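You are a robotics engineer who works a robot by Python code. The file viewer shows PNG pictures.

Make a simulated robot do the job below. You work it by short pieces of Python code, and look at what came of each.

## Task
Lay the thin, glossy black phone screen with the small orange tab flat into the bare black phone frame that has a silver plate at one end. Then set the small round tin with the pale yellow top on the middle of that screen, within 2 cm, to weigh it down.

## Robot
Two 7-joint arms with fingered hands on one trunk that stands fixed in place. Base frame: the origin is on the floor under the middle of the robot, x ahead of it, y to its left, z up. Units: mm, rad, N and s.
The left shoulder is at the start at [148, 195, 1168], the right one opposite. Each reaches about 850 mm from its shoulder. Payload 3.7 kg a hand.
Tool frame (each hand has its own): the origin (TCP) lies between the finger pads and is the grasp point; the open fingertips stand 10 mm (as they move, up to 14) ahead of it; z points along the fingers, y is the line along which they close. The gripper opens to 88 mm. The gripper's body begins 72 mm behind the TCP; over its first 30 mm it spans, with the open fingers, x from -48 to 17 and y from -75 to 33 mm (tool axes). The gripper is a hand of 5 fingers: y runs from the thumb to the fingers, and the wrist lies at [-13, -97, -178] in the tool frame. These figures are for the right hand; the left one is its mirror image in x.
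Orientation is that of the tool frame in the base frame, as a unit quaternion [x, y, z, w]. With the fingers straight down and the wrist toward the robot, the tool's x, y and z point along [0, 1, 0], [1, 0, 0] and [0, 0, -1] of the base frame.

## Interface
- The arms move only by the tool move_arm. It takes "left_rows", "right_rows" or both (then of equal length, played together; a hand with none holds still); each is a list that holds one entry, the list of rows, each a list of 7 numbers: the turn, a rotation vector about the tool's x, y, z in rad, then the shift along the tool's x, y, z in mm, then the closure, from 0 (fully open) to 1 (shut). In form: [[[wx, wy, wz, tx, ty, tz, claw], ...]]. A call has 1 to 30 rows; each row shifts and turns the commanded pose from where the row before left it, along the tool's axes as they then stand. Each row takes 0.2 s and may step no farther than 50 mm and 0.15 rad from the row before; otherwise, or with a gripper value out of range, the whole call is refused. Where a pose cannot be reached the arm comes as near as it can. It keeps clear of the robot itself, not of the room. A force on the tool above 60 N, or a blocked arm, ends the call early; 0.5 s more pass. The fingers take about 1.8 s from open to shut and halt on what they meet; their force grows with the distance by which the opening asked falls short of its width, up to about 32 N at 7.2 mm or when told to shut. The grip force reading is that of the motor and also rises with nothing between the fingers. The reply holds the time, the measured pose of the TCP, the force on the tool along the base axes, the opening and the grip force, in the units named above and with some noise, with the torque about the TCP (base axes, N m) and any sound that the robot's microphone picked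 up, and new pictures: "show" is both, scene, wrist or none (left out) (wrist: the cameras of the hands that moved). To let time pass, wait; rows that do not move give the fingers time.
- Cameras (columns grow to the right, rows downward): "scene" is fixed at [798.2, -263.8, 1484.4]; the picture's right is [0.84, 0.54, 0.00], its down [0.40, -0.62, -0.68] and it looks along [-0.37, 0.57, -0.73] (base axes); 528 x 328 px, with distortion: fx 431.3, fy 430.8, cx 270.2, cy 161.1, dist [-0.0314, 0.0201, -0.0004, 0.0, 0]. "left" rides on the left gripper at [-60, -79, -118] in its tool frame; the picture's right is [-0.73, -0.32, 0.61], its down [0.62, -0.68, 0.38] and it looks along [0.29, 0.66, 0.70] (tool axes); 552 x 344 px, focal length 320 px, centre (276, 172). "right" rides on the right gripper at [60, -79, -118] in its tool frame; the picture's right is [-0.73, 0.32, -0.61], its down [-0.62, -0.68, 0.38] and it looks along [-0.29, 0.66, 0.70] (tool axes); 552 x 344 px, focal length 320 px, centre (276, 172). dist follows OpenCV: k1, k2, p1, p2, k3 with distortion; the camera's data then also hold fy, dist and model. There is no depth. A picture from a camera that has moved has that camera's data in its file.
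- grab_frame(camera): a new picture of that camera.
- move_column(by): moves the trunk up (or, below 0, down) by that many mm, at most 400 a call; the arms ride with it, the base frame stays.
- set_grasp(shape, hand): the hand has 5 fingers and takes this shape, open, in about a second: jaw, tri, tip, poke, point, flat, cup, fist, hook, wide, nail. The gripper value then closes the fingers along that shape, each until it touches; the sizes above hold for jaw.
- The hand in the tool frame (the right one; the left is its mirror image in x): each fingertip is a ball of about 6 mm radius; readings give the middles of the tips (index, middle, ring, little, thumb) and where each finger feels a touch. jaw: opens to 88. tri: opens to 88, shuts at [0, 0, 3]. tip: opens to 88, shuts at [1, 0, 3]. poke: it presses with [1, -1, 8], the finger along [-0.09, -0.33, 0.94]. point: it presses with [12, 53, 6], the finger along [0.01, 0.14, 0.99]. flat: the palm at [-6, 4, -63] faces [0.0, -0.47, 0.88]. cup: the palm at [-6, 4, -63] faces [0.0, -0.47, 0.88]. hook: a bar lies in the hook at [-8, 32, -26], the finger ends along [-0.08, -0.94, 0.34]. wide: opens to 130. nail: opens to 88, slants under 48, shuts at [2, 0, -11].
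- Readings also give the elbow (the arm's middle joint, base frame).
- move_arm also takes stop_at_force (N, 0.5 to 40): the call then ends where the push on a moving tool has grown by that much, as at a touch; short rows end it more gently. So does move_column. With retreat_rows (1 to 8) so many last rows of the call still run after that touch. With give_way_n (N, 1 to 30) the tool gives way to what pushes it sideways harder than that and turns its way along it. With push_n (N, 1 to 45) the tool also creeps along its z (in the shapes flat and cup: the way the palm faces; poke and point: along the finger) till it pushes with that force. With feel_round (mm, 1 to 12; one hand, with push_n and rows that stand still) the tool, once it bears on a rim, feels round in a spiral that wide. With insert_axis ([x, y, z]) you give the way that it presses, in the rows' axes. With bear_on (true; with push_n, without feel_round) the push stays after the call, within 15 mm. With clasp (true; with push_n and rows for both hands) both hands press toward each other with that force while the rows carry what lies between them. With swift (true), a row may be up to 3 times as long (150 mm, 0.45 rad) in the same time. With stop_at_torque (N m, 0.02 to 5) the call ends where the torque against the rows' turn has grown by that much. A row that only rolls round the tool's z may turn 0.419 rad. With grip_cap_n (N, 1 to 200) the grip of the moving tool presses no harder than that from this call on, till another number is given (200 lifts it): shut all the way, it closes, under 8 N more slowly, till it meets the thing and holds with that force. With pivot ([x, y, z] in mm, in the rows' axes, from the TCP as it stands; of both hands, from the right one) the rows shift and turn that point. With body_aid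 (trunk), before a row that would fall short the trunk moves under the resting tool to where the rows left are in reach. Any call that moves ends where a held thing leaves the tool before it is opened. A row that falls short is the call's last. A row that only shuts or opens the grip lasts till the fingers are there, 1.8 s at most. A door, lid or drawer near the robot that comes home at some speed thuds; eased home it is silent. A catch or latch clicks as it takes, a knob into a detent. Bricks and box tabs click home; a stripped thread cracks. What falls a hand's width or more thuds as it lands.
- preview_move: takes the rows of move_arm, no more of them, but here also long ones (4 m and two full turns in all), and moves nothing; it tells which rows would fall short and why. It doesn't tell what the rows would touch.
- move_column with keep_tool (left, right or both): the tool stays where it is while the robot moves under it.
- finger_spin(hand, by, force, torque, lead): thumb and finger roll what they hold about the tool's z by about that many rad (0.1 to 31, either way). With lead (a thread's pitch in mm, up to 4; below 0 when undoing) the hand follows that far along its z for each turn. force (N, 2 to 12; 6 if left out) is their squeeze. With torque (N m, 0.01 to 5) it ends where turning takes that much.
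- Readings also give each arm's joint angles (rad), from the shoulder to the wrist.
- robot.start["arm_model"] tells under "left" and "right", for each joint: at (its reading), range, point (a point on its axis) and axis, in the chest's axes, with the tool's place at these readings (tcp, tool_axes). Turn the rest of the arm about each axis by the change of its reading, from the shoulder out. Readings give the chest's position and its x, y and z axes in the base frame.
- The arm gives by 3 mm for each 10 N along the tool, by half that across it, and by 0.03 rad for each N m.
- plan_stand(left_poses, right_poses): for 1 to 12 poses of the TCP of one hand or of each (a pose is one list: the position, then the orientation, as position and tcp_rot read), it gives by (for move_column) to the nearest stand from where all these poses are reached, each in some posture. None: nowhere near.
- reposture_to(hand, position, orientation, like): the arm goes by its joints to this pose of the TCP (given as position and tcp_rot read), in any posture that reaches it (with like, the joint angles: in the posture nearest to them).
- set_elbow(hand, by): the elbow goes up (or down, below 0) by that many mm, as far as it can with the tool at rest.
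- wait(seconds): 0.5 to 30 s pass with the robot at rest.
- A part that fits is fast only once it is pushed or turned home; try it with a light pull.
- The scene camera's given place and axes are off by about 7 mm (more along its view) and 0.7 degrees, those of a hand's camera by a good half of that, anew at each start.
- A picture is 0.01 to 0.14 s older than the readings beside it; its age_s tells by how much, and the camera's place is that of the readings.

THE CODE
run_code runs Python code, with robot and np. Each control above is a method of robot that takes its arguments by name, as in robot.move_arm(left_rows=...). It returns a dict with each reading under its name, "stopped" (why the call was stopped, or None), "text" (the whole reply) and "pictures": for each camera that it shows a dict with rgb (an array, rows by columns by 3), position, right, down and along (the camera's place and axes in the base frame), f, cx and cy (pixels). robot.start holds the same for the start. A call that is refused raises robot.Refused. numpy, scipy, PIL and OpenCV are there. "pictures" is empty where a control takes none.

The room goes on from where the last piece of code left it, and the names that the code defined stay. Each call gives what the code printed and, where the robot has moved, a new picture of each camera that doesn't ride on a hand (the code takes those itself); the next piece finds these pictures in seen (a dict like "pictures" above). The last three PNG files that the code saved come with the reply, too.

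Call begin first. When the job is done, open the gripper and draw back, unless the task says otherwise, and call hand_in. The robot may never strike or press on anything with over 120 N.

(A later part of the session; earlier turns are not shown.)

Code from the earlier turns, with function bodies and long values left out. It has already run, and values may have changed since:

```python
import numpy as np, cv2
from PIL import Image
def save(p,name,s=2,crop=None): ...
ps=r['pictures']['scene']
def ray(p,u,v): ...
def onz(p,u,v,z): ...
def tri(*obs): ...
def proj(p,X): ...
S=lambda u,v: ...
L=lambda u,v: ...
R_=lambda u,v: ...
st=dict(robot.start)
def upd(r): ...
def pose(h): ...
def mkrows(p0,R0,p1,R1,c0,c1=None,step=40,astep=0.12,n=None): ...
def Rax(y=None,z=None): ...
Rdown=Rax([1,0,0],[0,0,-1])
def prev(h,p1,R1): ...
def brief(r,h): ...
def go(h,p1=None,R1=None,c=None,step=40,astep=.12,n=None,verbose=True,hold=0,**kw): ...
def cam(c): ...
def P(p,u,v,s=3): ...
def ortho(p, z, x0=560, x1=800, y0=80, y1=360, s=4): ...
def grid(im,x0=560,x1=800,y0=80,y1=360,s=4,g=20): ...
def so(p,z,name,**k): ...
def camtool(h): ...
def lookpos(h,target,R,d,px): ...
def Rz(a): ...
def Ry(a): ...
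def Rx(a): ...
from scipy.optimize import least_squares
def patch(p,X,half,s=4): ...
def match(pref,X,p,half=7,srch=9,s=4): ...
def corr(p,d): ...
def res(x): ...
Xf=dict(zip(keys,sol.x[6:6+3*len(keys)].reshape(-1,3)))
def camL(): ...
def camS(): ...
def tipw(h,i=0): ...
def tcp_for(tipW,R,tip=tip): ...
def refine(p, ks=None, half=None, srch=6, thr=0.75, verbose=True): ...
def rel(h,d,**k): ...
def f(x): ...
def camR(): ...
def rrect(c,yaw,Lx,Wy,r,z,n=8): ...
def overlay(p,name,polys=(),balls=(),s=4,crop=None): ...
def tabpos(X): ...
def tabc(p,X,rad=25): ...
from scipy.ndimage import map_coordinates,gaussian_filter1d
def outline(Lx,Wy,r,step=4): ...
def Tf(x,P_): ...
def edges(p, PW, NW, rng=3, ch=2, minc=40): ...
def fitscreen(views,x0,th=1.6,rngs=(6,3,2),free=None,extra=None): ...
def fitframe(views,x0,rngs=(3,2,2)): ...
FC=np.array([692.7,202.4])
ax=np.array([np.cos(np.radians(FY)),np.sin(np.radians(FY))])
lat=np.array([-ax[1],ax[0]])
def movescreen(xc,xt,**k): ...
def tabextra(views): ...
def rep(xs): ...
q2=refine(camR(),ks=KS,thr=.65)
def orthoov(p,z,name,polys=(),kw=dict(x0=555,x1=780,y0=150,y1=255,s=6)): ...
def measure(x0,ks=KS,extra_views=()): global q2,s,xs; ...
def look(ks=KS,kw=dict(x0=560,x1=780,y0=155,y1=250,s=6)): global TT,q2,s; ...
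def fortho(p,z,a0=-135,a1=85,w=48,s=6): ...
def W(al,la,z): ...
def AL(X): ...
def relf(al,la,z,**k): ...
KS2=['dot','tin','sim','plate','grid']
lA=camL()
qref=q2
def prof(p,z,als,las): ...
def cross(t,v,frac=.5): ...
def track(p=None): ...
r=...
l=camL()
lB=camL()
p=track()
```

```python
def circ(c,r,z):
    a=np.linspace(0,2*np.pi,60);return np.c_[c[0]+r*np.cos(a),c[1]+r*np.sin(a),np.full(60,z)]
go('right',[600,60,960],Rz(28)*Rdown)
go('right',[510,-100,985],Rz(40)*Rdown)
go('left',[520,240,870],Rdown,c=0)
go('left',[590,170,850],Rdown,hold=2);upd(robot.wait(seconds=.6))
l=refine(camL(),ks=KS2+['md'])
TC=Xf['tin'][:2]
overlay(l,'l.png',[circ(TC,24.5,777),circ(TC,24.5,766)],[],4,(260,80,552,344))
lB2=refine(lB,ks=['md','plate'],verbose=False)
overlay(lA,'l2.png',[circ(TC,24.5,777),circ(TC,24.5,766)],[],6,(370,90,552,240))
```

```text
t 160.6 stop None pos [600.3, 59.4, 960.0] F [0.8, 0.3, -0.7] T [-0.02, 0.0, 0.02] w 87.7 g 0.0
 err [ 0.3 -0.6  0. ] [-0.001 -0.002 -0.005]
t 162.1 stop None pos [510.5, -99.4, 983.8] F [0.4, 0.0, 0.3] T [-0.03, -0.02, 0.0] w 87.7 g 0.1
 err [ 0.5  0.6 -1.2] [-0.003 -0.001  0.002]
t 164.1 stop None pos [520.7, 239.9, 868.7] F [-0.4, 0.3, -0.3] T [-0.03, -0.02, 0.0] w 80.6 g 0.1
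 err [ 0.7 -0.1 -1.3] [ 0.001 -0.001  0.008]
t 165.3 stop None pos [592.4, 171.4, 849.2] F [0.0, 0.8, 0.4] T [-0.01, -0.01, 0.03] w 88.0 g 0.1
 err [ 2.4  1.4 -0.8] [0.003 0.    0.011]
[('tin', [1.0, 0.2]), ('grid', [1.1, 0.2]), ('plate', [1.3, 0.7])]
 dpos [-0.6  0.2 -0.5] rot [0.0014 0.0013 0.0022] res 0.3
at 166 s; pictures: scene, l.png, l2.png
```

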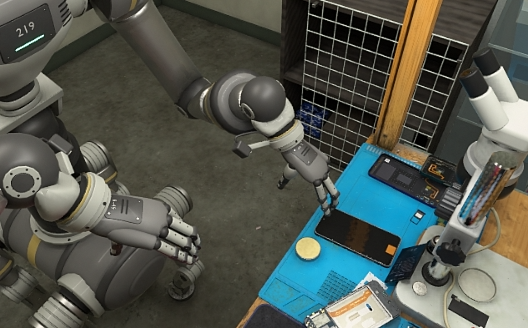

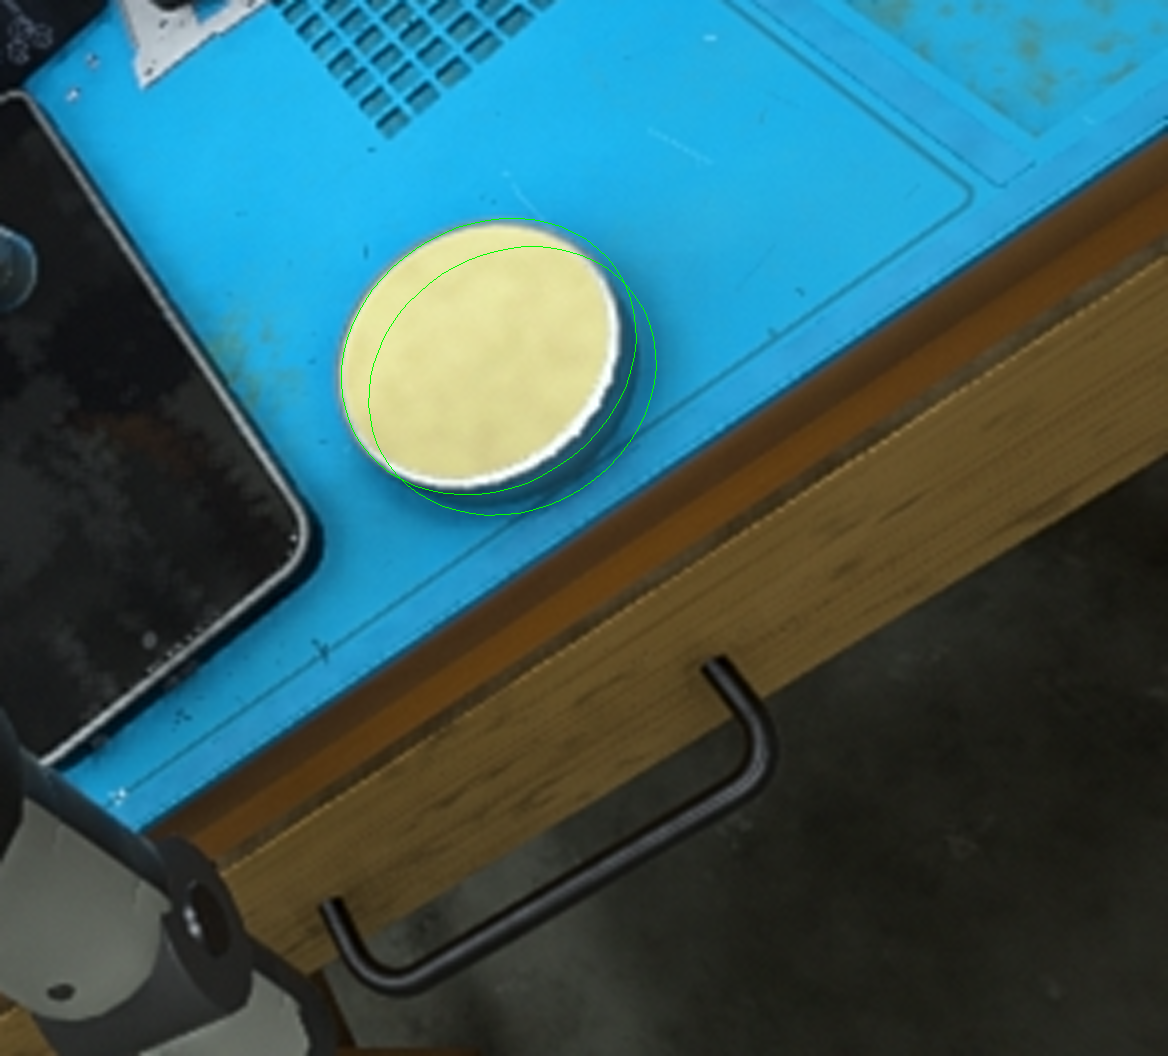

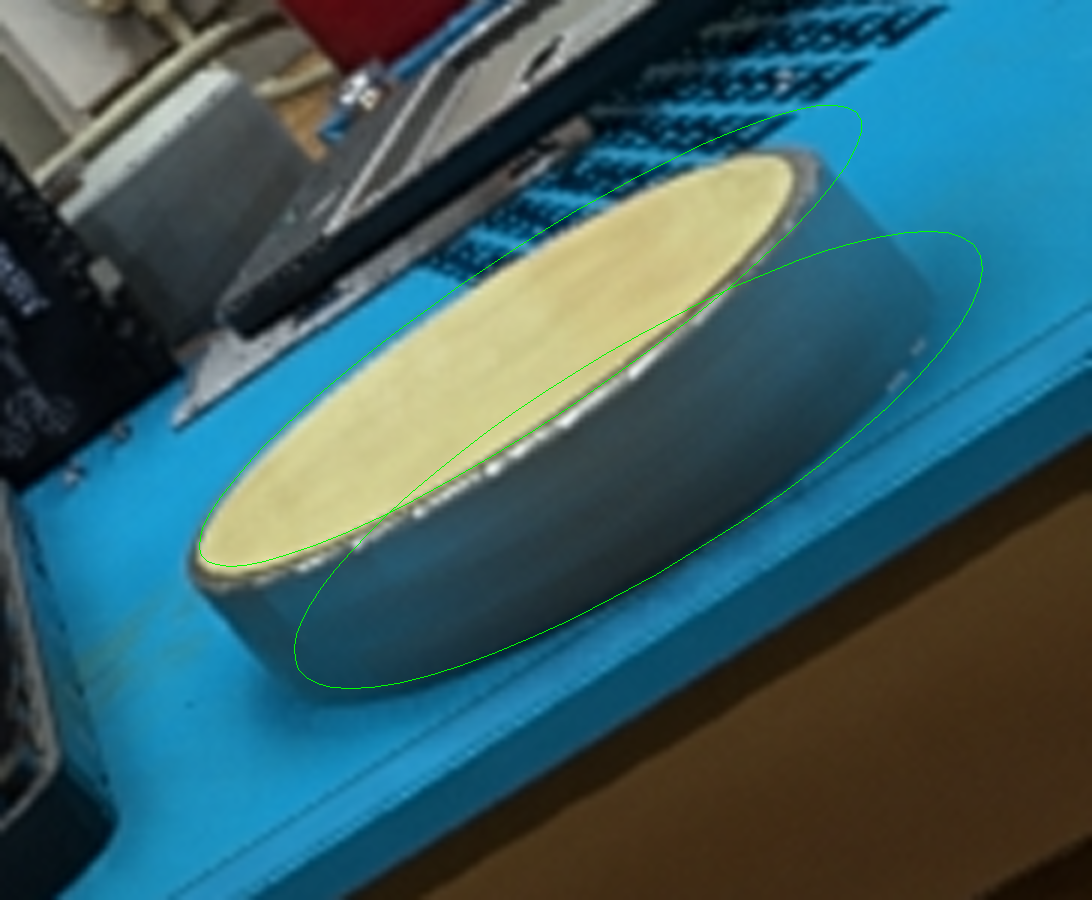

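```python
TC=np.array([630.3,123.8])
go('left',[TC[0]-.5,TC[1]+.5,810],Rdown,c=.25,hold=3);print(st['left_fingertips'])
go('left',[TC[0]-.5,TC[1]+.5,784],Rdown,n=4,hold=1)
r=rel('left',[0,0,-14],n=10,stop_at_force=2,verbose=False);brief(r,'left');print(r.get('left_touch'),r['left_fingertips'])
l=camL();save(l,'l.png',3,(150,60,552,344));save(camS(),'s.png',8,(250,170,380,300))
```

```text
t 167.3 stop None pos [631.2, 125.8, 809.3] F [0.3, 0.3, -0.2] T [-0.01, 0.01, -0.01] w 68.3 g 0.0
 err [ 1.4  1.5 -0.7] [0.003 0.    0.008]
[[-7.3, 39.6, 3.2], [7.7, 39.3, 3.0], [21.3, -5.9, -46.7], [31.2, -6.3, -52.1], [-1.0, -39.3, 2.5]]
t 168.4 stop None pos [630.7, 126.1, 783.0] F [-0.1, -0.1, 0.0] T [0.01, 0.02, 0.0] w 68.4 g 0.0
 err [ 0.9  1.8 -1. ] [0.003 0.    0.008]
t 170.8 stop stopped in row 9 (left hand): the force on the tool changed by as much as was asked; the commanded pose now lies on the row's line, as far along as the tool got pos [632.4, 126.2, 774.0] F [-0.7, 1.0, 2.0] T [0.02, -0.06, 0.07] w 68.4 g 0.1
[None, [9.3, 40.0, 10.2], None, None, None] [[-7.3, 39.6, 3.2], [6.8, 38.1, 2.9], [21.3, -5.9, -46.7], [31.2, -6.3, -52.1], [-1.0, -39.3, 2.5]]
at 171 s; pictures: scene, l.png, s.png
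```

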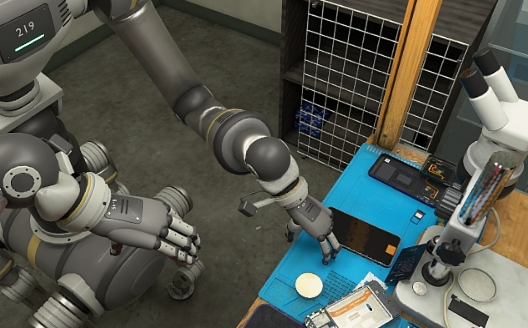

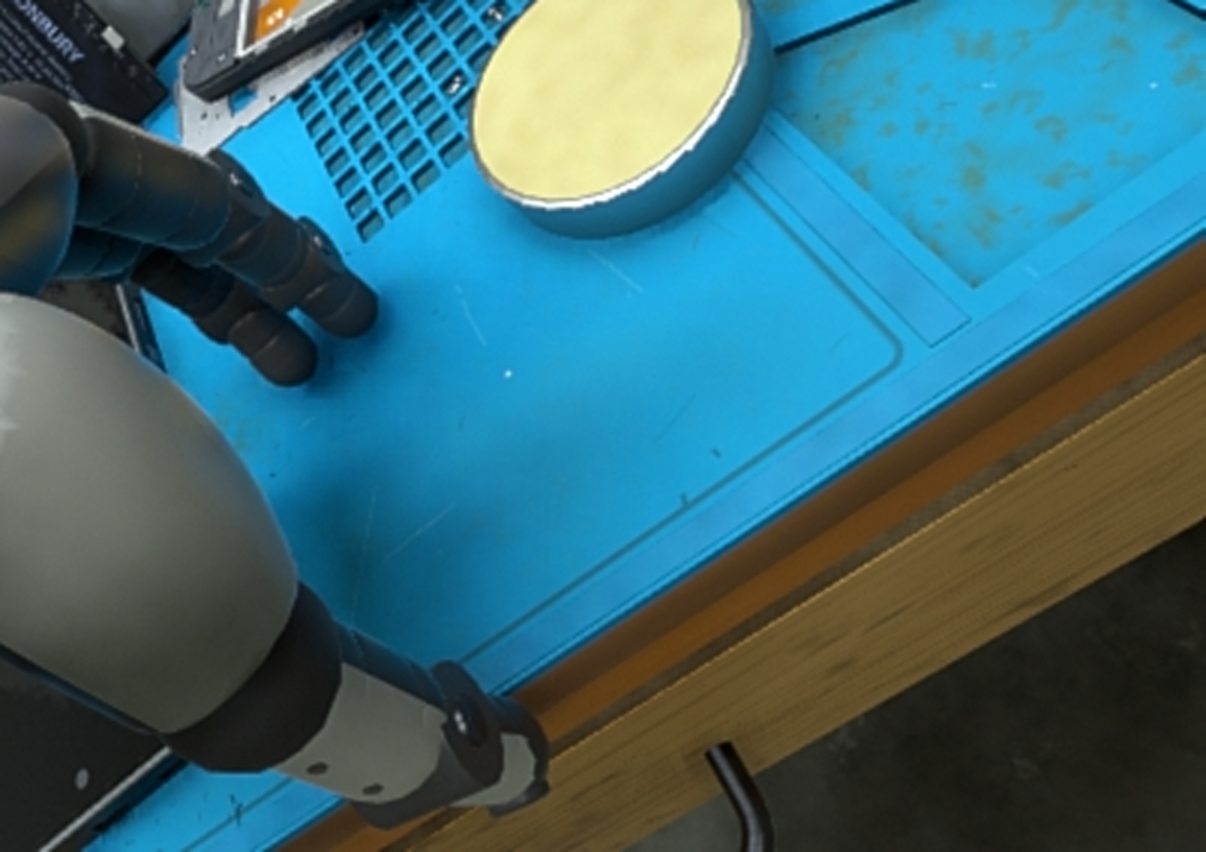

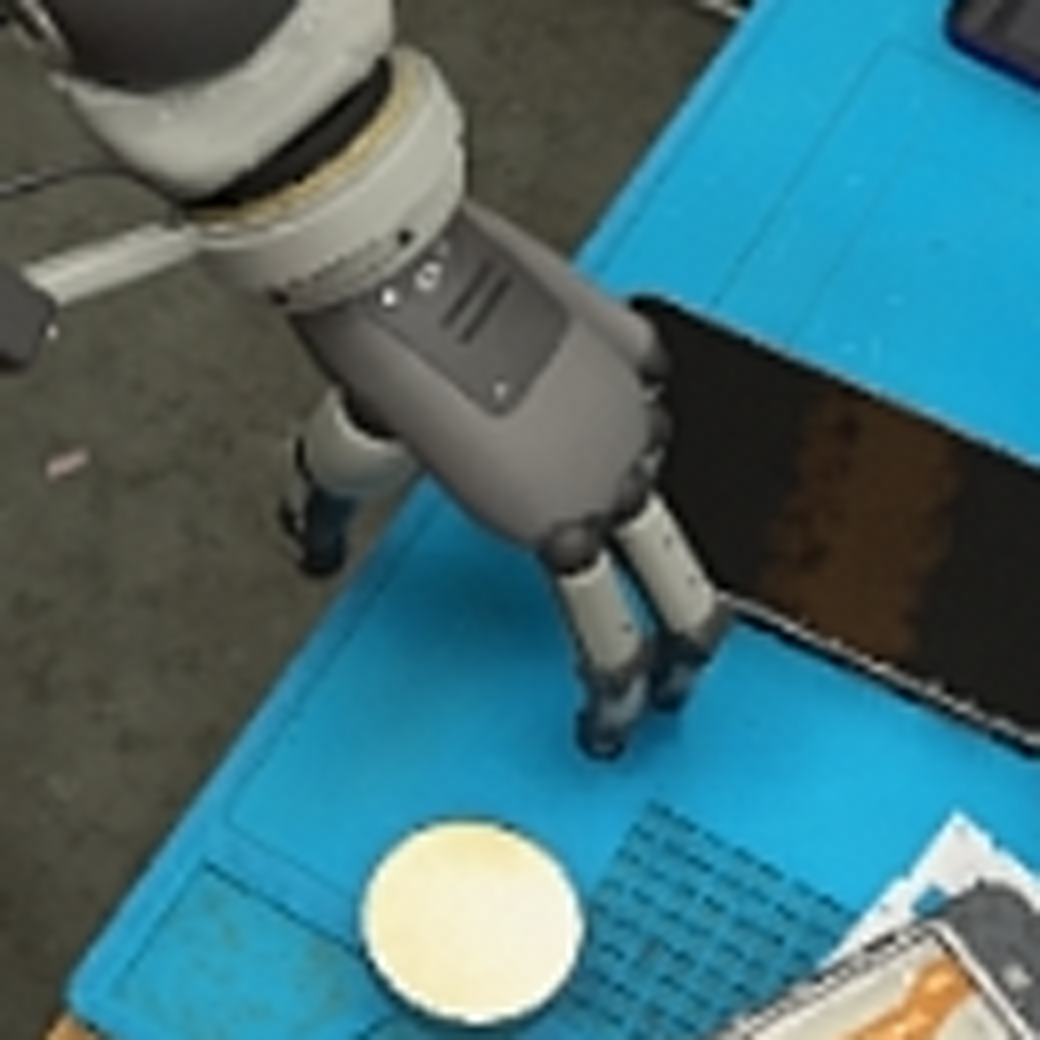

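```python
print(r['text']);print([k for k in st if 'sound' in k or 'hear' in k])
rel('left',[0,0,50],n=4,hold=2);r=upd(robot.wait(seconds=1))
def tinc(p,X,rad=60):
    uv=proj(p,X)[0];im=p['rgb'].astype(float)
    yy,xx=np.mgrid[:im.shape[0],:im.shape[1]]
    m=((im[...,0]>175)&(im[...,1]>170)&((xx-uv[0])**2+(yy-uv[1])**2<rad**2)).astype(np.uint8)
    m=cv2.morphologyEx(m,cv2.MORPH_OPEN,np.ones((5,5),np.uint8))
    n,lab,stt,cen=cv2.connectedComponentsWithStats(m);i=1+np.argmin([np.linalg.norm(c-uv) if a>150 else 1e9 for c,a in zip(cen[1:],stt[1:,4])])
    c=max(cv2.findContours((lab==i).astype(np.uint8),cv2.RETR_EXTERNAL,cv2.CHAIN_APPROX_NONE)[0],key=len)[:,0].astype(float)
    return c
def tinfit(p,X,rad=60):
    c=tinc(p,X,rad);Pw=np.array([onz(p,*u,X[2]) for u in c])[:,:2]
    s=least_squares(lambda x:np.linalg.norm(Pw-x[:2],axis=1)-x[2],np.r_[Pw.mean(0),23],loss='cauchy',f_scale=.5)
    return s.x.round(1)
l=camL();s=camS();rr=camR()
for nm,p,rad in(('l',l,90),('s',s,30),('r',rr,60)):
    try:print(nm,tinfit(p,[660,66,776],rad))
    except Exception as e:print(nm,e)
save(l,'l.png',2);save(rr,'r.png',2);save(s,'s.png',4,(230,100,528,328))
```

```text
time: 170.8
left_position: [632.4, 126.2, 774.0]
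left_tcp_rot: [0.703, 0.711, 0.002, 0.0]
left_ft_force: [-0.7, 1.0, 2.0]
left_wrist_torque: [0.02, -0.06, 0.07]
left_width: 68.4
left_grasp_force: 0.1
left_shape: tri
left_fingertips: [[-7.3, 39.6, 3.2], [6.8, 38.1, 2.9], [21.3, -5.9, -46.7], [31.2, -6.3, -52.1], [-1.0, -39.3, 2.5]]
left_touch: [-, [9.3, 40.0, 10.2], -, -, -]
left_joint angles: [0.611, 0.208, -0.368, 1.798, 0.042, -1.375, 0.415]
left_elbow: [264.6, 252.6, 859.0]
right_position: [510.6, -100.4, 983.8]
right_tcp_rot: [0.423, 0.906, -0.001, 0.0]
right_ft_force: [0.3, -0.4, 0.0]
right_wrist_torque: [0.03, 0.01, -0.04]
right_width: 87.7
right_grasp_force: 0.0
right_shape: jaw
right_fingertips: [[5.6, 49.0, 1.7], [-8.6, 49.7, 4.0], [-23.1, 49.3, -0.4], [-36.9, 48.3, -16.1], [-0.3, -50.2, 1.5]]
right_joint angles: [1.534, 0.988, -1.168, 2.372, 1.103, -1.257, 0.658]
right_elbow: [345.1, -458.9, 1100.6]
left joints allow a turn about the tool's z of: [3.665, -1.92]
trunk travel left (down, up): [-189.0, 227.0]
chest position: [130.6, 0.2, 1173.3]
chest axes: [[0.9429, 0.0, -0.3332], [0.0, 1.0, 0.0], [0.3332, 0.0, 0.9429]]
stopped in row 9 (left hand): the force on the tool changed by as much as was asked; the commanded pose now lies on the row's line, as far along as the tool got
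[]
t 172.0 stop None pos [631.1, 125.6, 823.0] F [0.0, 0.2, 0.4] T [0.01, 0.03, -0.01] w 68.3 g 0.0
 err [-1.3 -0.6 -1. ] [-0.     0.003  0.   ]
l [669.8  59.2  23. ]
s [669.8  59.   22.1]
r [670.1  61.   22.8]
at 173 s; pictures: scene, l.png, r.png, s.png
```

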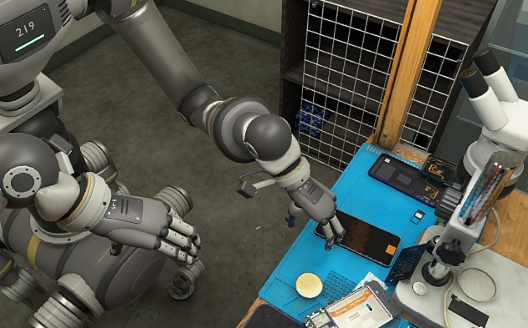

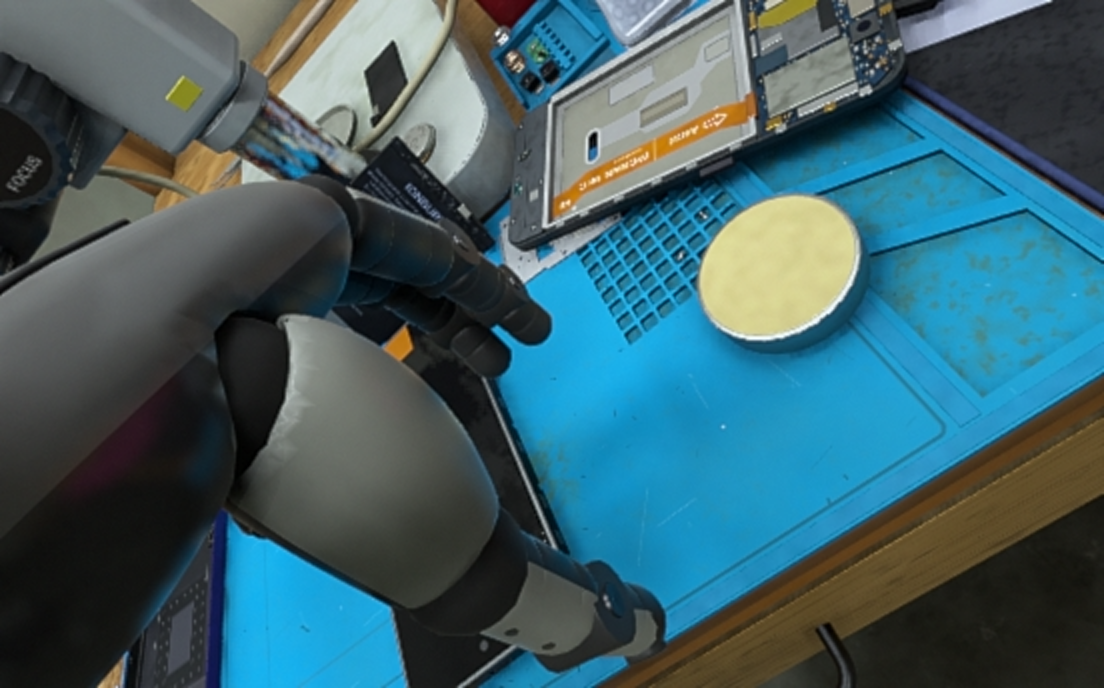

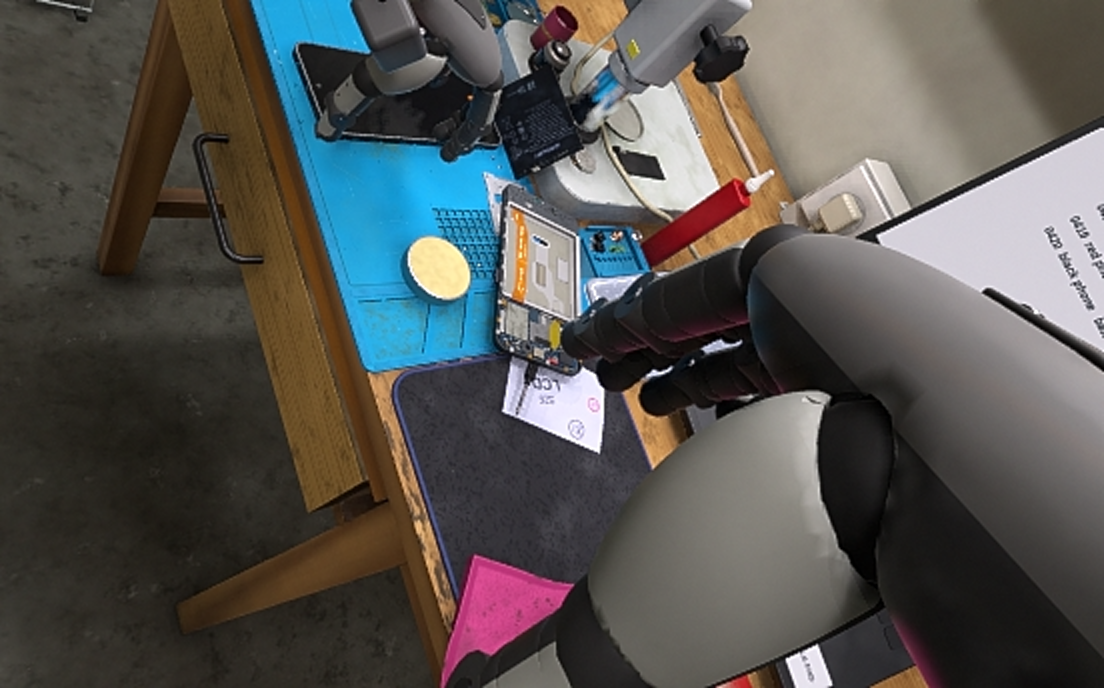

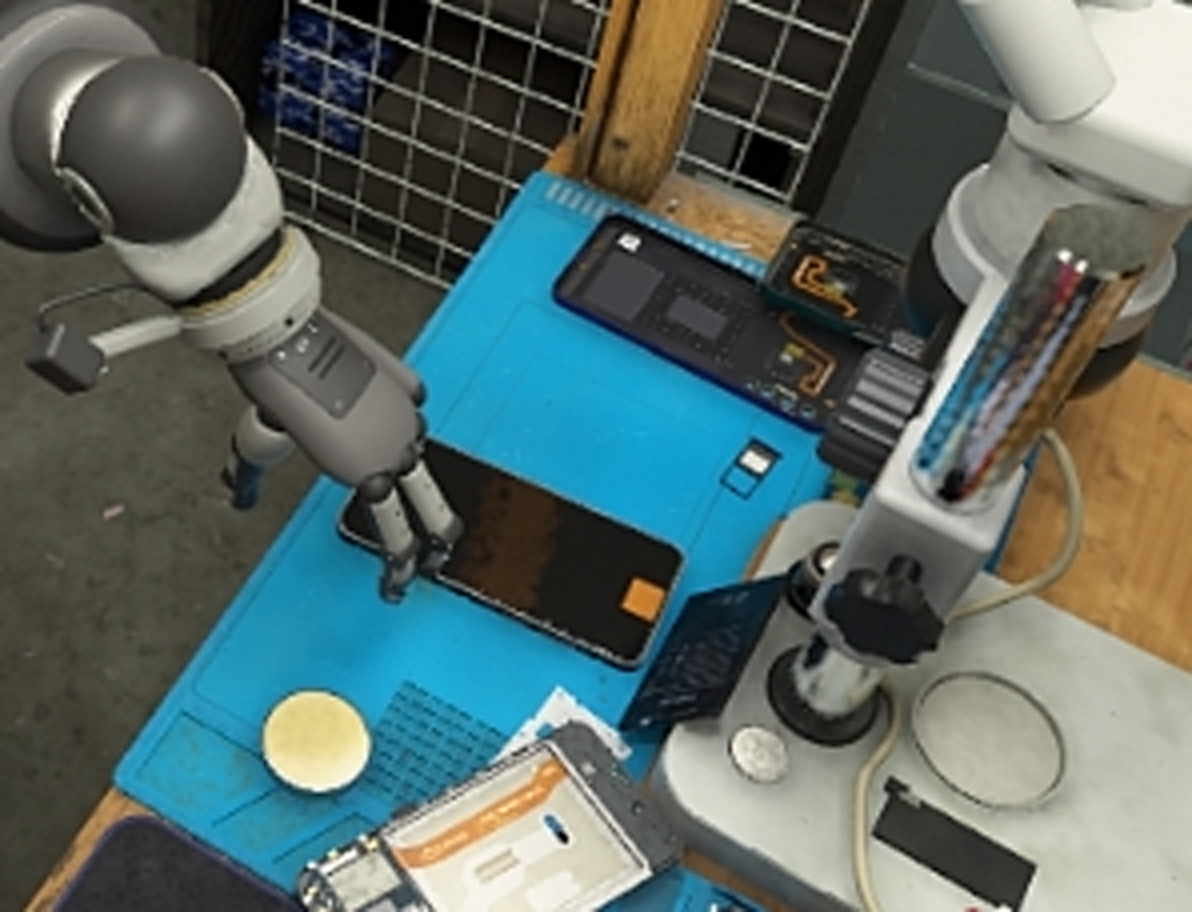

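```python
kw=dict(x0=590,x1=780,y0=-20,y1=160,s=4)
Image.fromarray(np.hstack([grid(ortho(l,768,**kw),**kw),grid(ortho(s,768,**kw),**kw)])).save('a.png')
a=ps['rgb'].astype(float);b=s['rgb'].astype(float);b*=a[100:,230:].mean()/b[100:,230:].mean()
d=np.abs(a-b).max(2)
Image.fromarray(cv2.resize((d[100:,230:]*3).clip(0,255).astype(np.uint8),None,fx=4,fy=4,interpolation=cv2.INTER_NEAREST)).save('d.png')
prev('left',[670,59,775],Rz(-15)*Rdown)
```

```text
every row is in reach
left fingertips at the last pose, as now bent (base frame): [[704.0, 42.0, 770.0], [708.0, 56.0, 770.0], [668.0, 81.0, 819.0], [670.0, 91.0, 825.0], [630.0, 69.0, 771.0]]
at 173 s; pictures: scene, a.png, d.png
```

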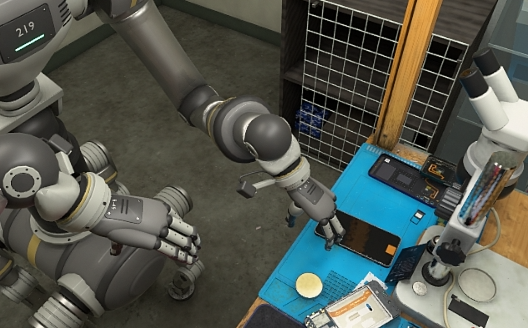

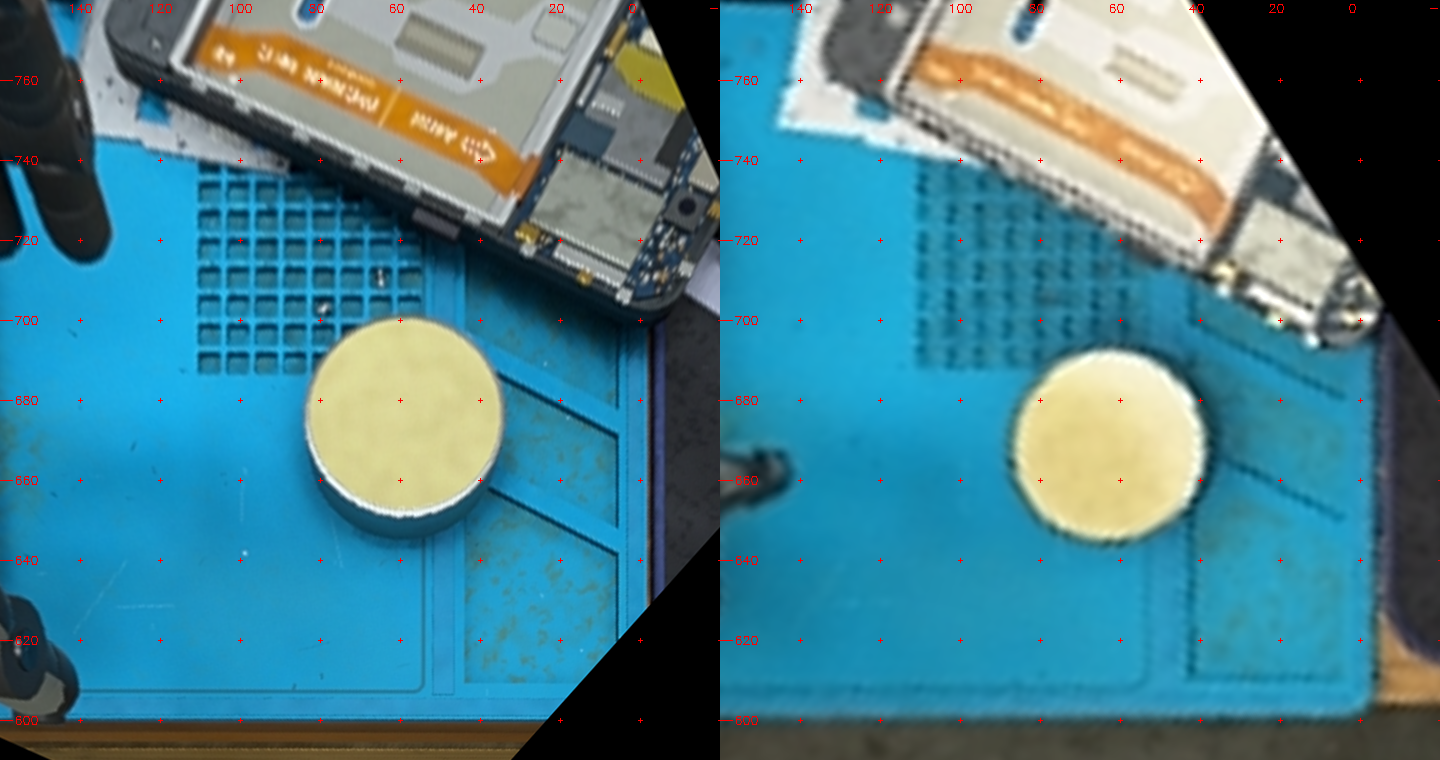

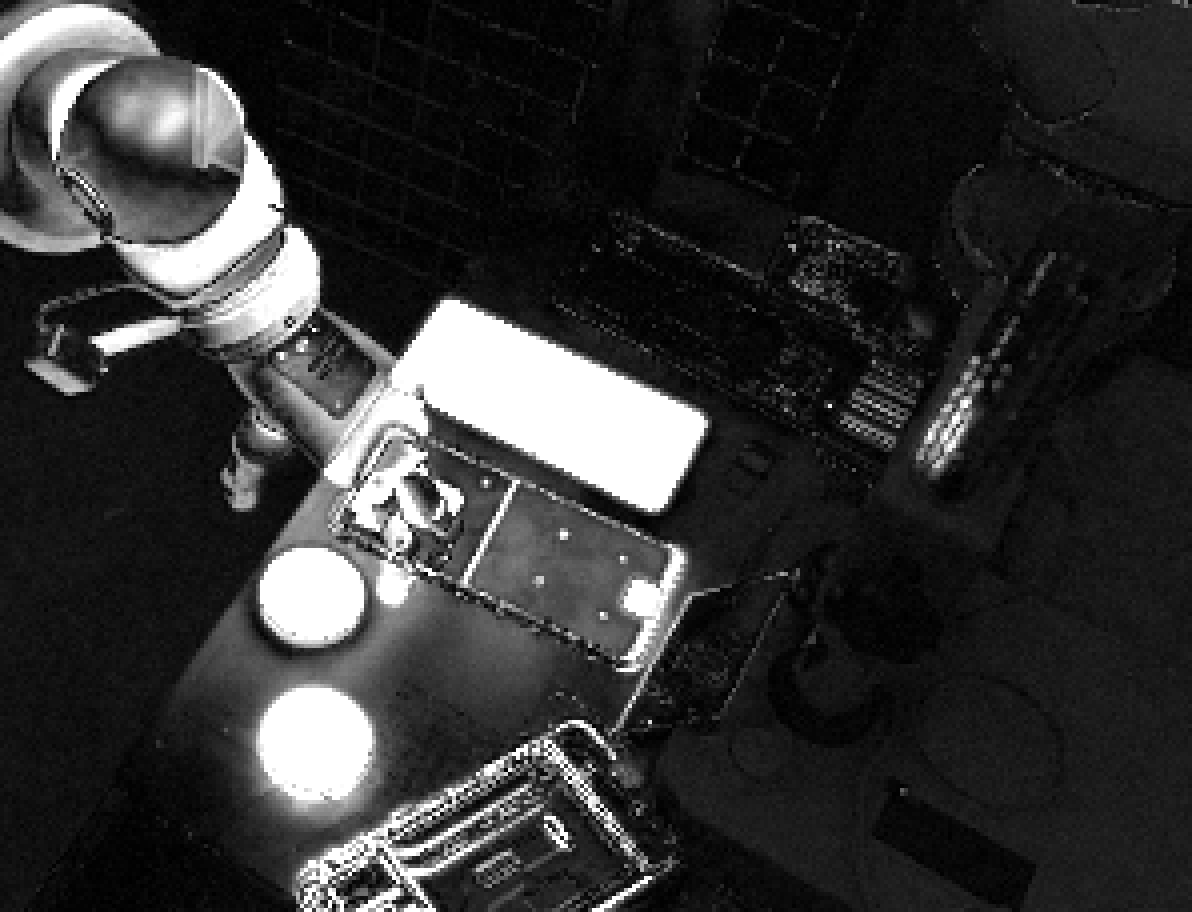

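```python
TC=np.array([669.8,59.3]);Rk=Rz(-85)*Rdown
prev('left',[TC[0],TC[1],820],Rk)
r=go('left',[TC[0],TC[1],825],Rk,astep=.1,hold=2);print(r['text'].split('\n')[-1],r['left_elbow'])
s=camS();l=camL()
for nm,p,rad in(('l',l,90),('s',s,30)):
    try:print(nm,tinfit(p,[*TC,776],rad))
    except Exception as e:print(nm,e)
save(l,'l.png',2)
```

```text
every row is in reach
left fingertips at the last pose, as now bent (base frame): [[665.0, 20.0, 816.0], [680.0, 21.0, 816.0], [689.0, 67.0, 864.0], [699.0, 69.0, 870.0], [665.0, 99.0, 815.0]]
t 176.5 stop None pos [667.1, 59.9, 823.9] F [0.0, 0.1, -0.1] T [-0.03, 0.03, 0.04] w 68.3 g 0.1
 err [-2.7  0.6 -1.1] [-0.     0.008 -0.007]
chest axes: [[0.9428, -0.0001, -0.3333], [0.0, 1.0, -0.0001], [0.3333, 0.0001, 0.9428]] [388.1, 264.8, 948.3]
l [683.2  44.    4.5]
s attempt to get argmin of an empty sequence
at 177 s; pictures: scene, l.png
```

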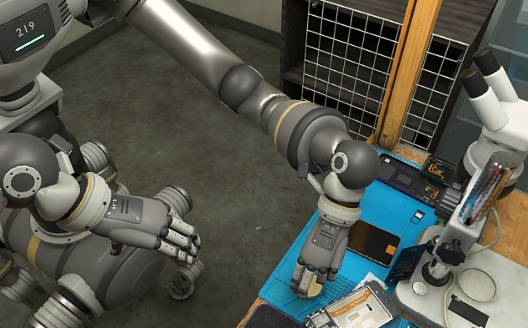

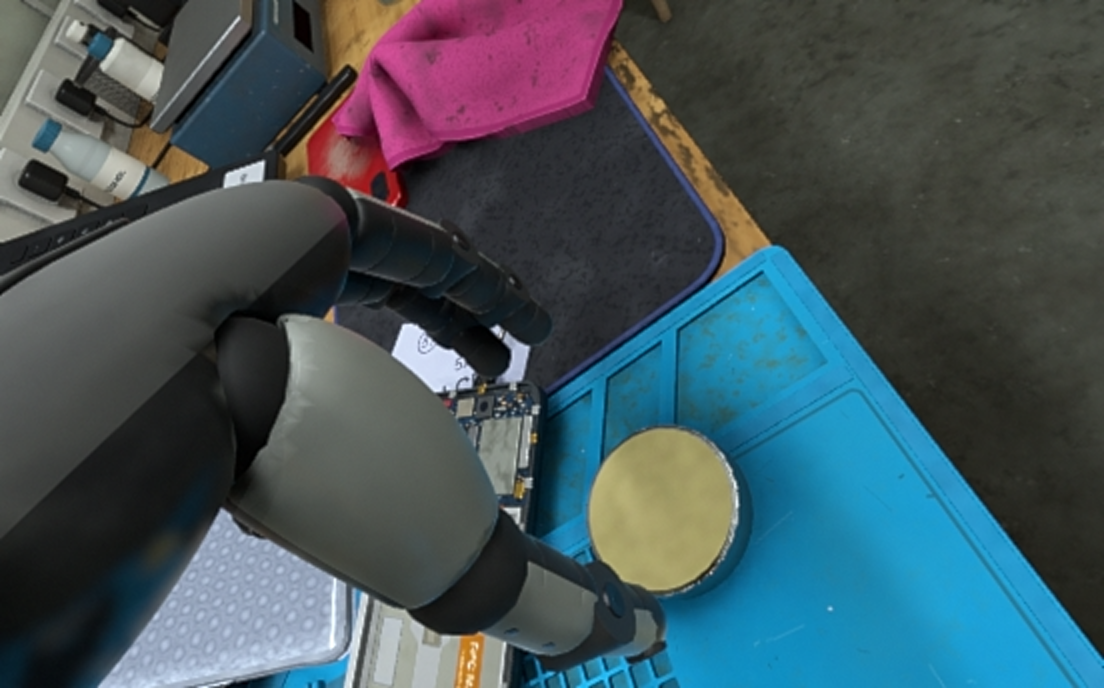

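```python
overlay(l,'l0.png',[circ(TC,23.5,776)],[],4,(220,120,440,344))
r=go('left',[TC[0]+3,TC[1],787],Rk,n=6,hold=2)
l=camL();overlay(l,'l.png',[circ(TC,23.5,776)],[tipw('left',i) for i in(0,1,4)],4,(200,100,420,344))
rr=camR();overlay(rr,'r.png',[circ(TC,23.5,776)],[tipw('left',i) for i in(0,1,4)],8,(160,70,280,190))
```

```text
t 178.2 stop None pos [671.7, 59.0, 786.7] F [-0.4, 0.4, 0.2] T [-0.02, 0.0, 0.03] w 68.3 g 0.0
 err [-1.1 -0.3 -0.3] [-0.     0.006 -0.003]
at 178 s; pictures: scene, l0.png, l.png, r.png
```

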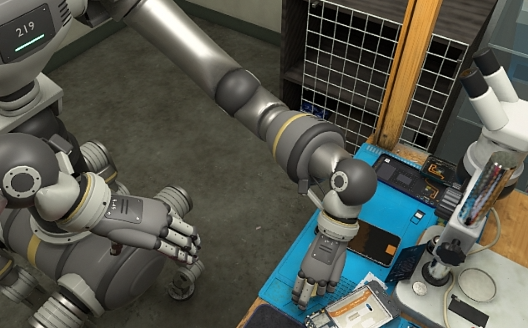

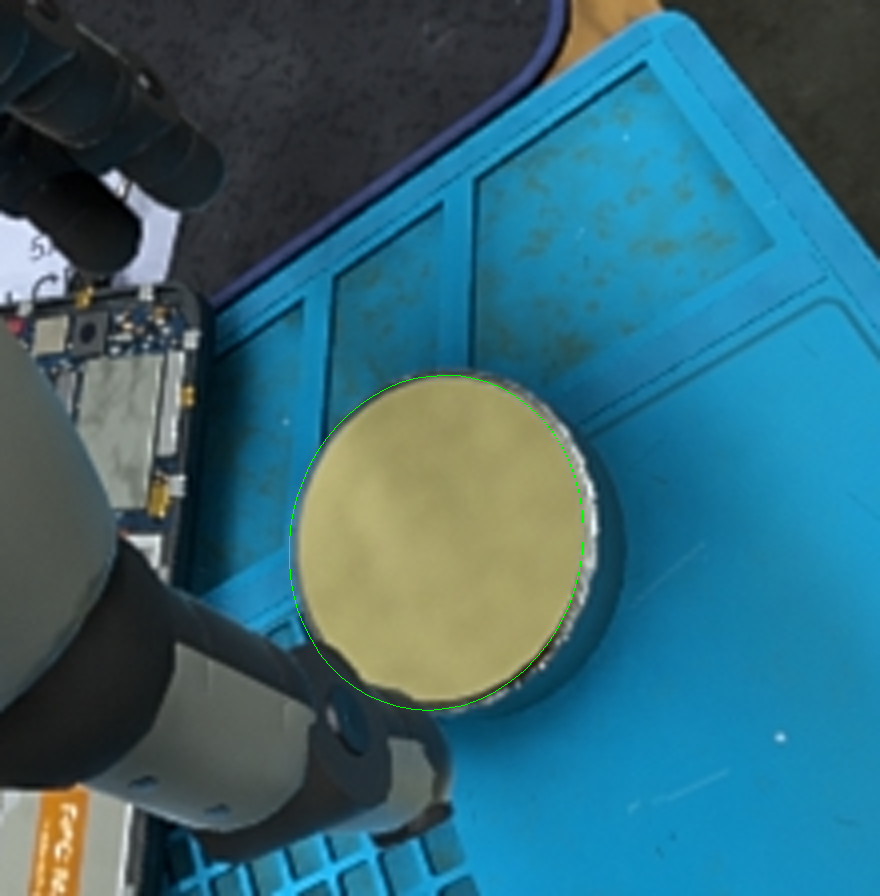

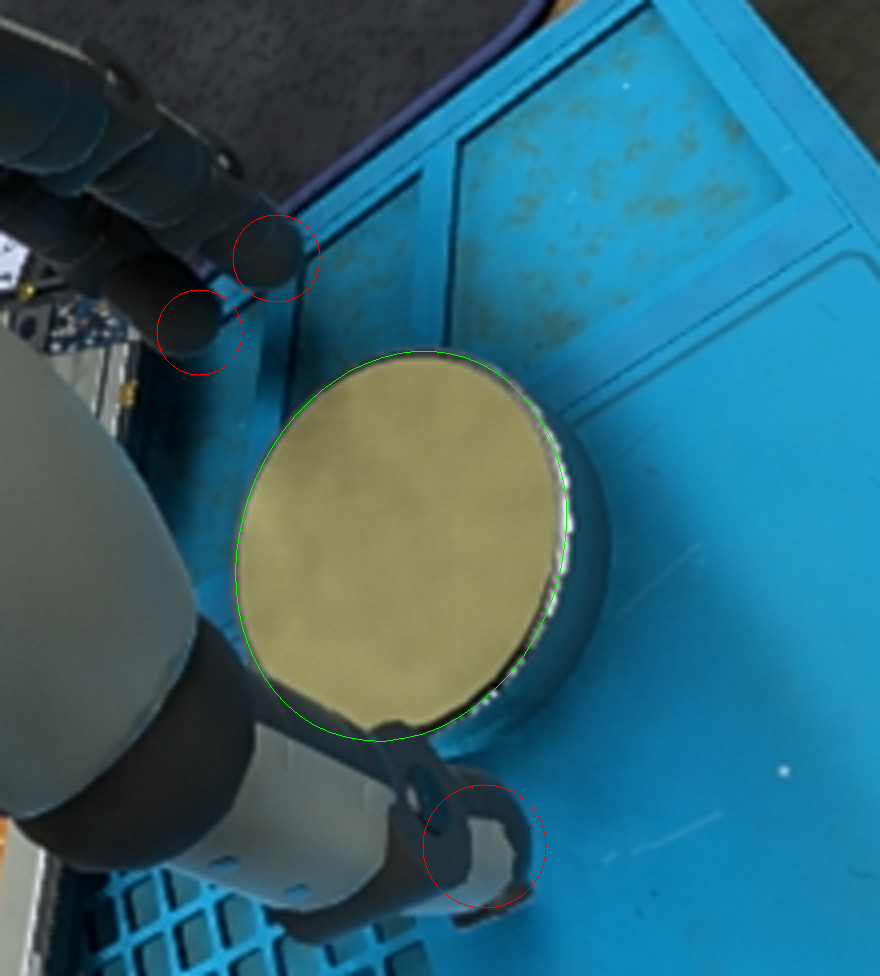

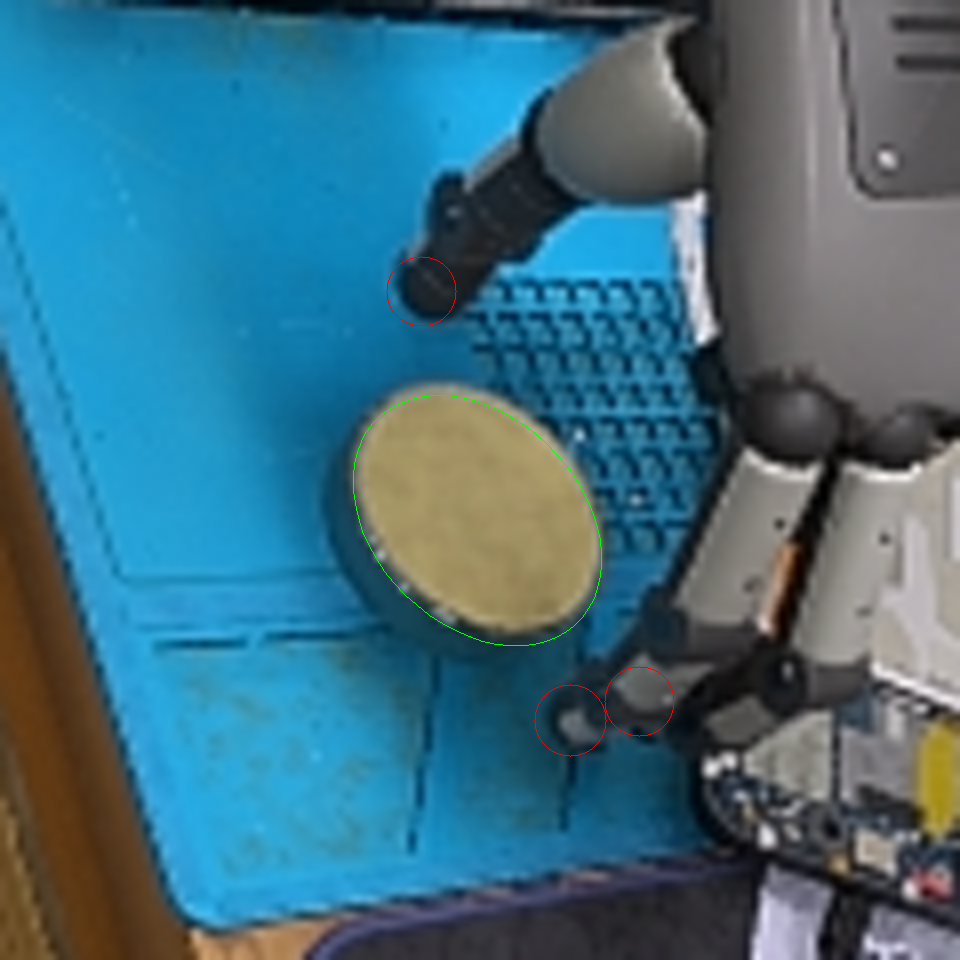

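```python
rel('left',[-2.2,0,0],n=2,verbose=False)
r=rel('left',[0,0,-15],n=11,stop_at_force=2,verbose=False);brief(r,'left');print(r.get('left_touch'))
r=rel('left',[0,0,1.3],n=2,verbose=False);brief(r,'left');print(r.get('left_touch'))
l=camL();overlay(l,'l0.png',[circ(TC,23.5,776)],[],3,(200,100,420,344))
r=go('left',c=.7,n=8,hold=4,grip_cap_n=8);print(r.get('left_touch'),r['left_fingertips'])
l=camL();overlay(l,'l.png',[circ(TC,23.5,776)],[],3,(200,100,420,344))
rr=camR();overlay(rr,'r.png',[circ(TC,23.5,776)],[],8,(160,70,280,190))
```

```text
t 181.9 stop stopped in row 11 (left hand): the force on the tool changed by as much as was asked; the commanded pose now lies on the row's line, as far along as the tool got pos [669.7, 59.7, 773.0] F [-0.1, 1.1, 1.9] T [0.08, 0.02, -0.03] w 50.2 g 9.8
[None, None, None, None, [-3.3, -30.5, 9.3]]
t 183.1 stop stopped in row 2 (left hand): the held thing left the tool; the commanded pose is now the measured one pos [669.0, 58.4, 772.8] F [-0.1, -0.6, -0.7] T [-0.02, 0.02, -0.01] w 64.9 g 0.1
None
t 187.0 stop None pos [669.1, 58.3, 772.6] F [0.2, 0.3, 0.6] T [-0.01, 0.01, 0.02] w 42.3 g 7.6
 err [ 0.1 -0.1 -0.2] [0. 0. 0.]
[[-5.6, 24.3, 2.9], [6.3, 24.4, 2.8], None, None, [-0.8, -21.8, 2.4]] [[-6.6, 28.4, 3.2], [8.4, 26.6, 2.9], [21.0, -5.3, -54.6], [30.1, -5.7, -59.6], [-0.2, -27.3, 2.5]]
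at 187 s; pictures: scene, l0.png, l.png, r.png
```

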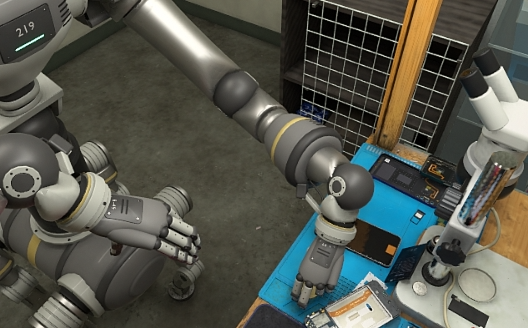

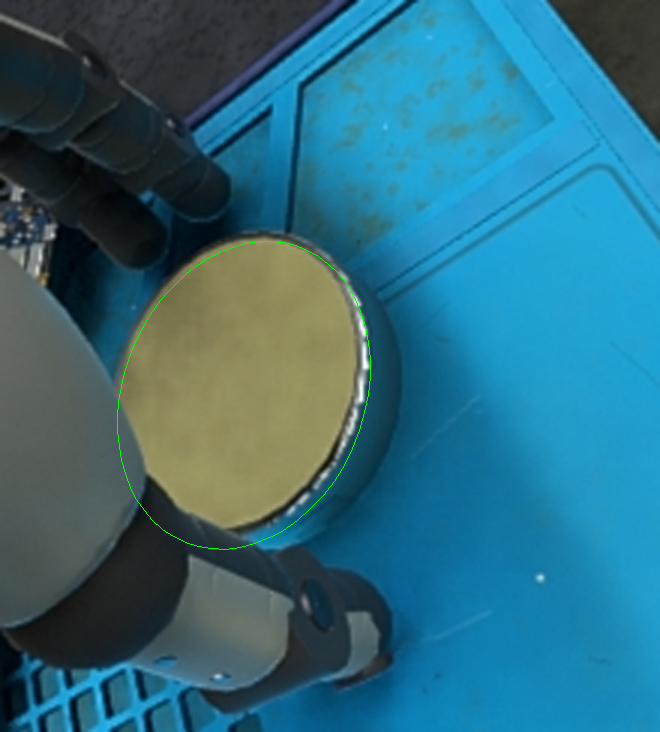

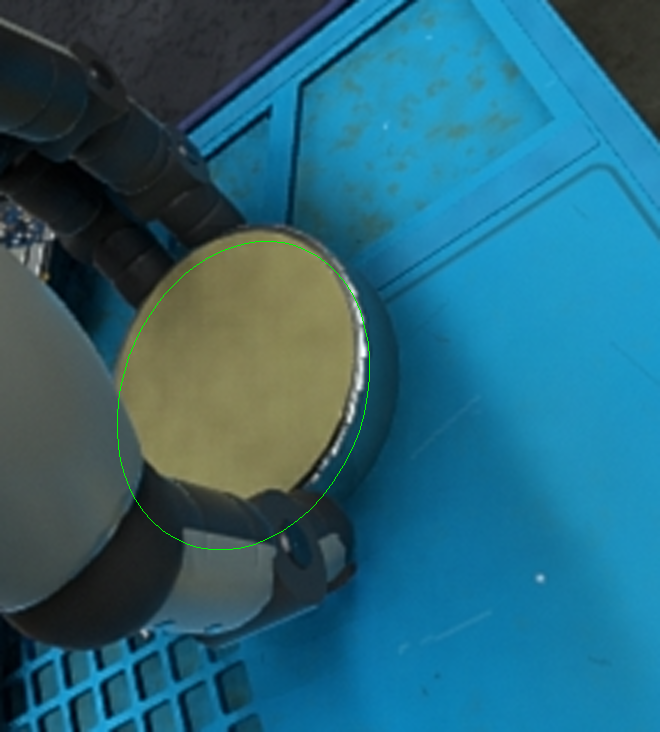

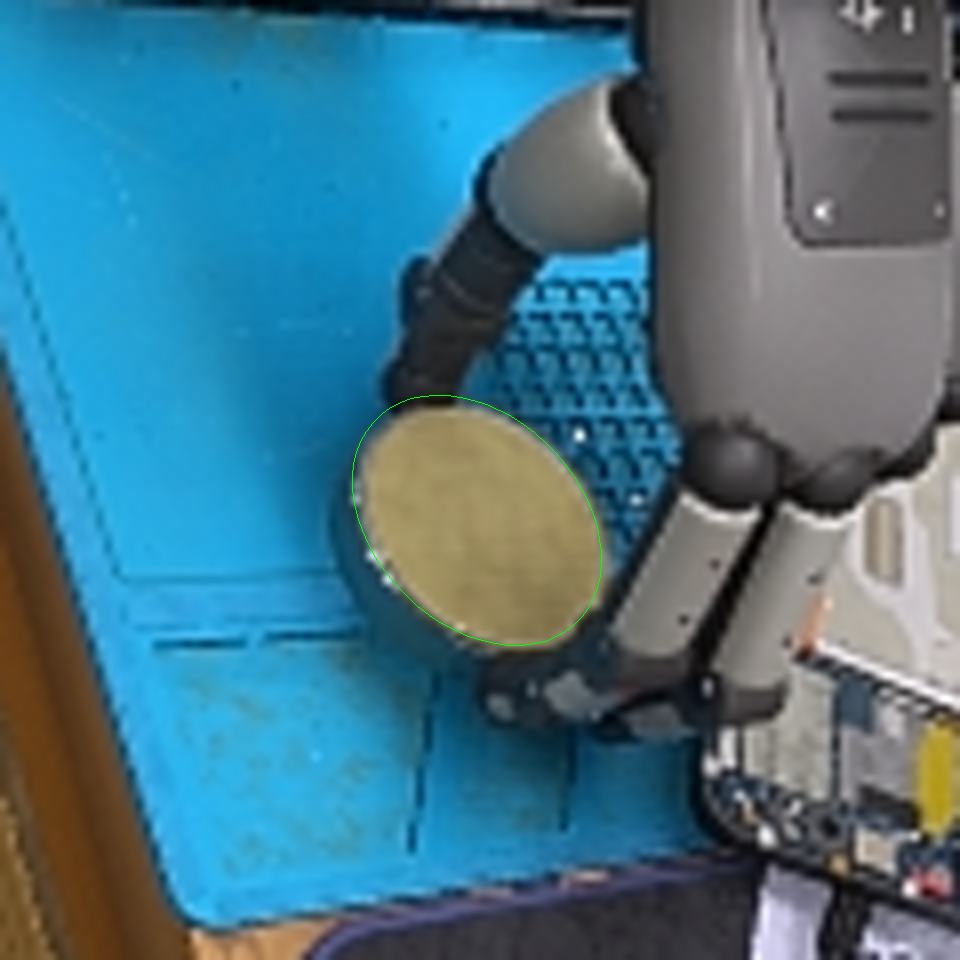

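```python
z0=pose('left')[0][2]
r=rel('left',[0,0,35],n=7,hold=1);print(r.get('left_touch'))
l=camL();save(l,'l0.png',2)
if not r['stopped'] and r['left_width']>35:
    SC=FC+3.5*ax;print(SC)
    Rm=Rz(-25)*Rdown
    r=go('left',[SC[0],SC[1],805],Rm,n=18,hold=2);print(r.get('left_touch'),r['left_fingertips'])
    l=camL();save(l,'l.png',2)
    rr=camR();save(rr,'r.png',5,(120,0,320,140));save(camS(),'s.png',6,(270,150,430,300))
```

```text
t 188.8 stop None pos [669.4, 58.5, 808.0] F [-0.1, -0.5, -0.1] T [0.02, 0.0, -0.01] w 41.9 g 8.1
 err [0.4 0.1 0.2] [0. 0. 0.]
[[-6.7, 24.6, 2.9], [6.4, 24.1, 2.4], None, None, [-1.0, -22.6, 1.7]]
[696.19593999 202.56853361]
t 192.8 stop None pos [696.7, 202.9, 805.8] F [-0.2, -0.6, -0.2] T [-0.02, -0.04, 0.03] w 41.9 g 8.0
 err [0.5 0.3 0.8] [-0.001 -0.003 -0.003]
[[-6.9, 23.4, 2.8], [7.3, 23.7, 2.9], None, None, [-0.4, -23.2, 2.3]] [[-6.6, 28.4, 3.2], [8.4, 26.6, 2.9], [21.5, -4.0, -53.8], [31.2, -4.5, -59.7], [-0.2, -27.3, 2.5]]
at 193 s; pictures: scene, l.png, r.png, s.png
```

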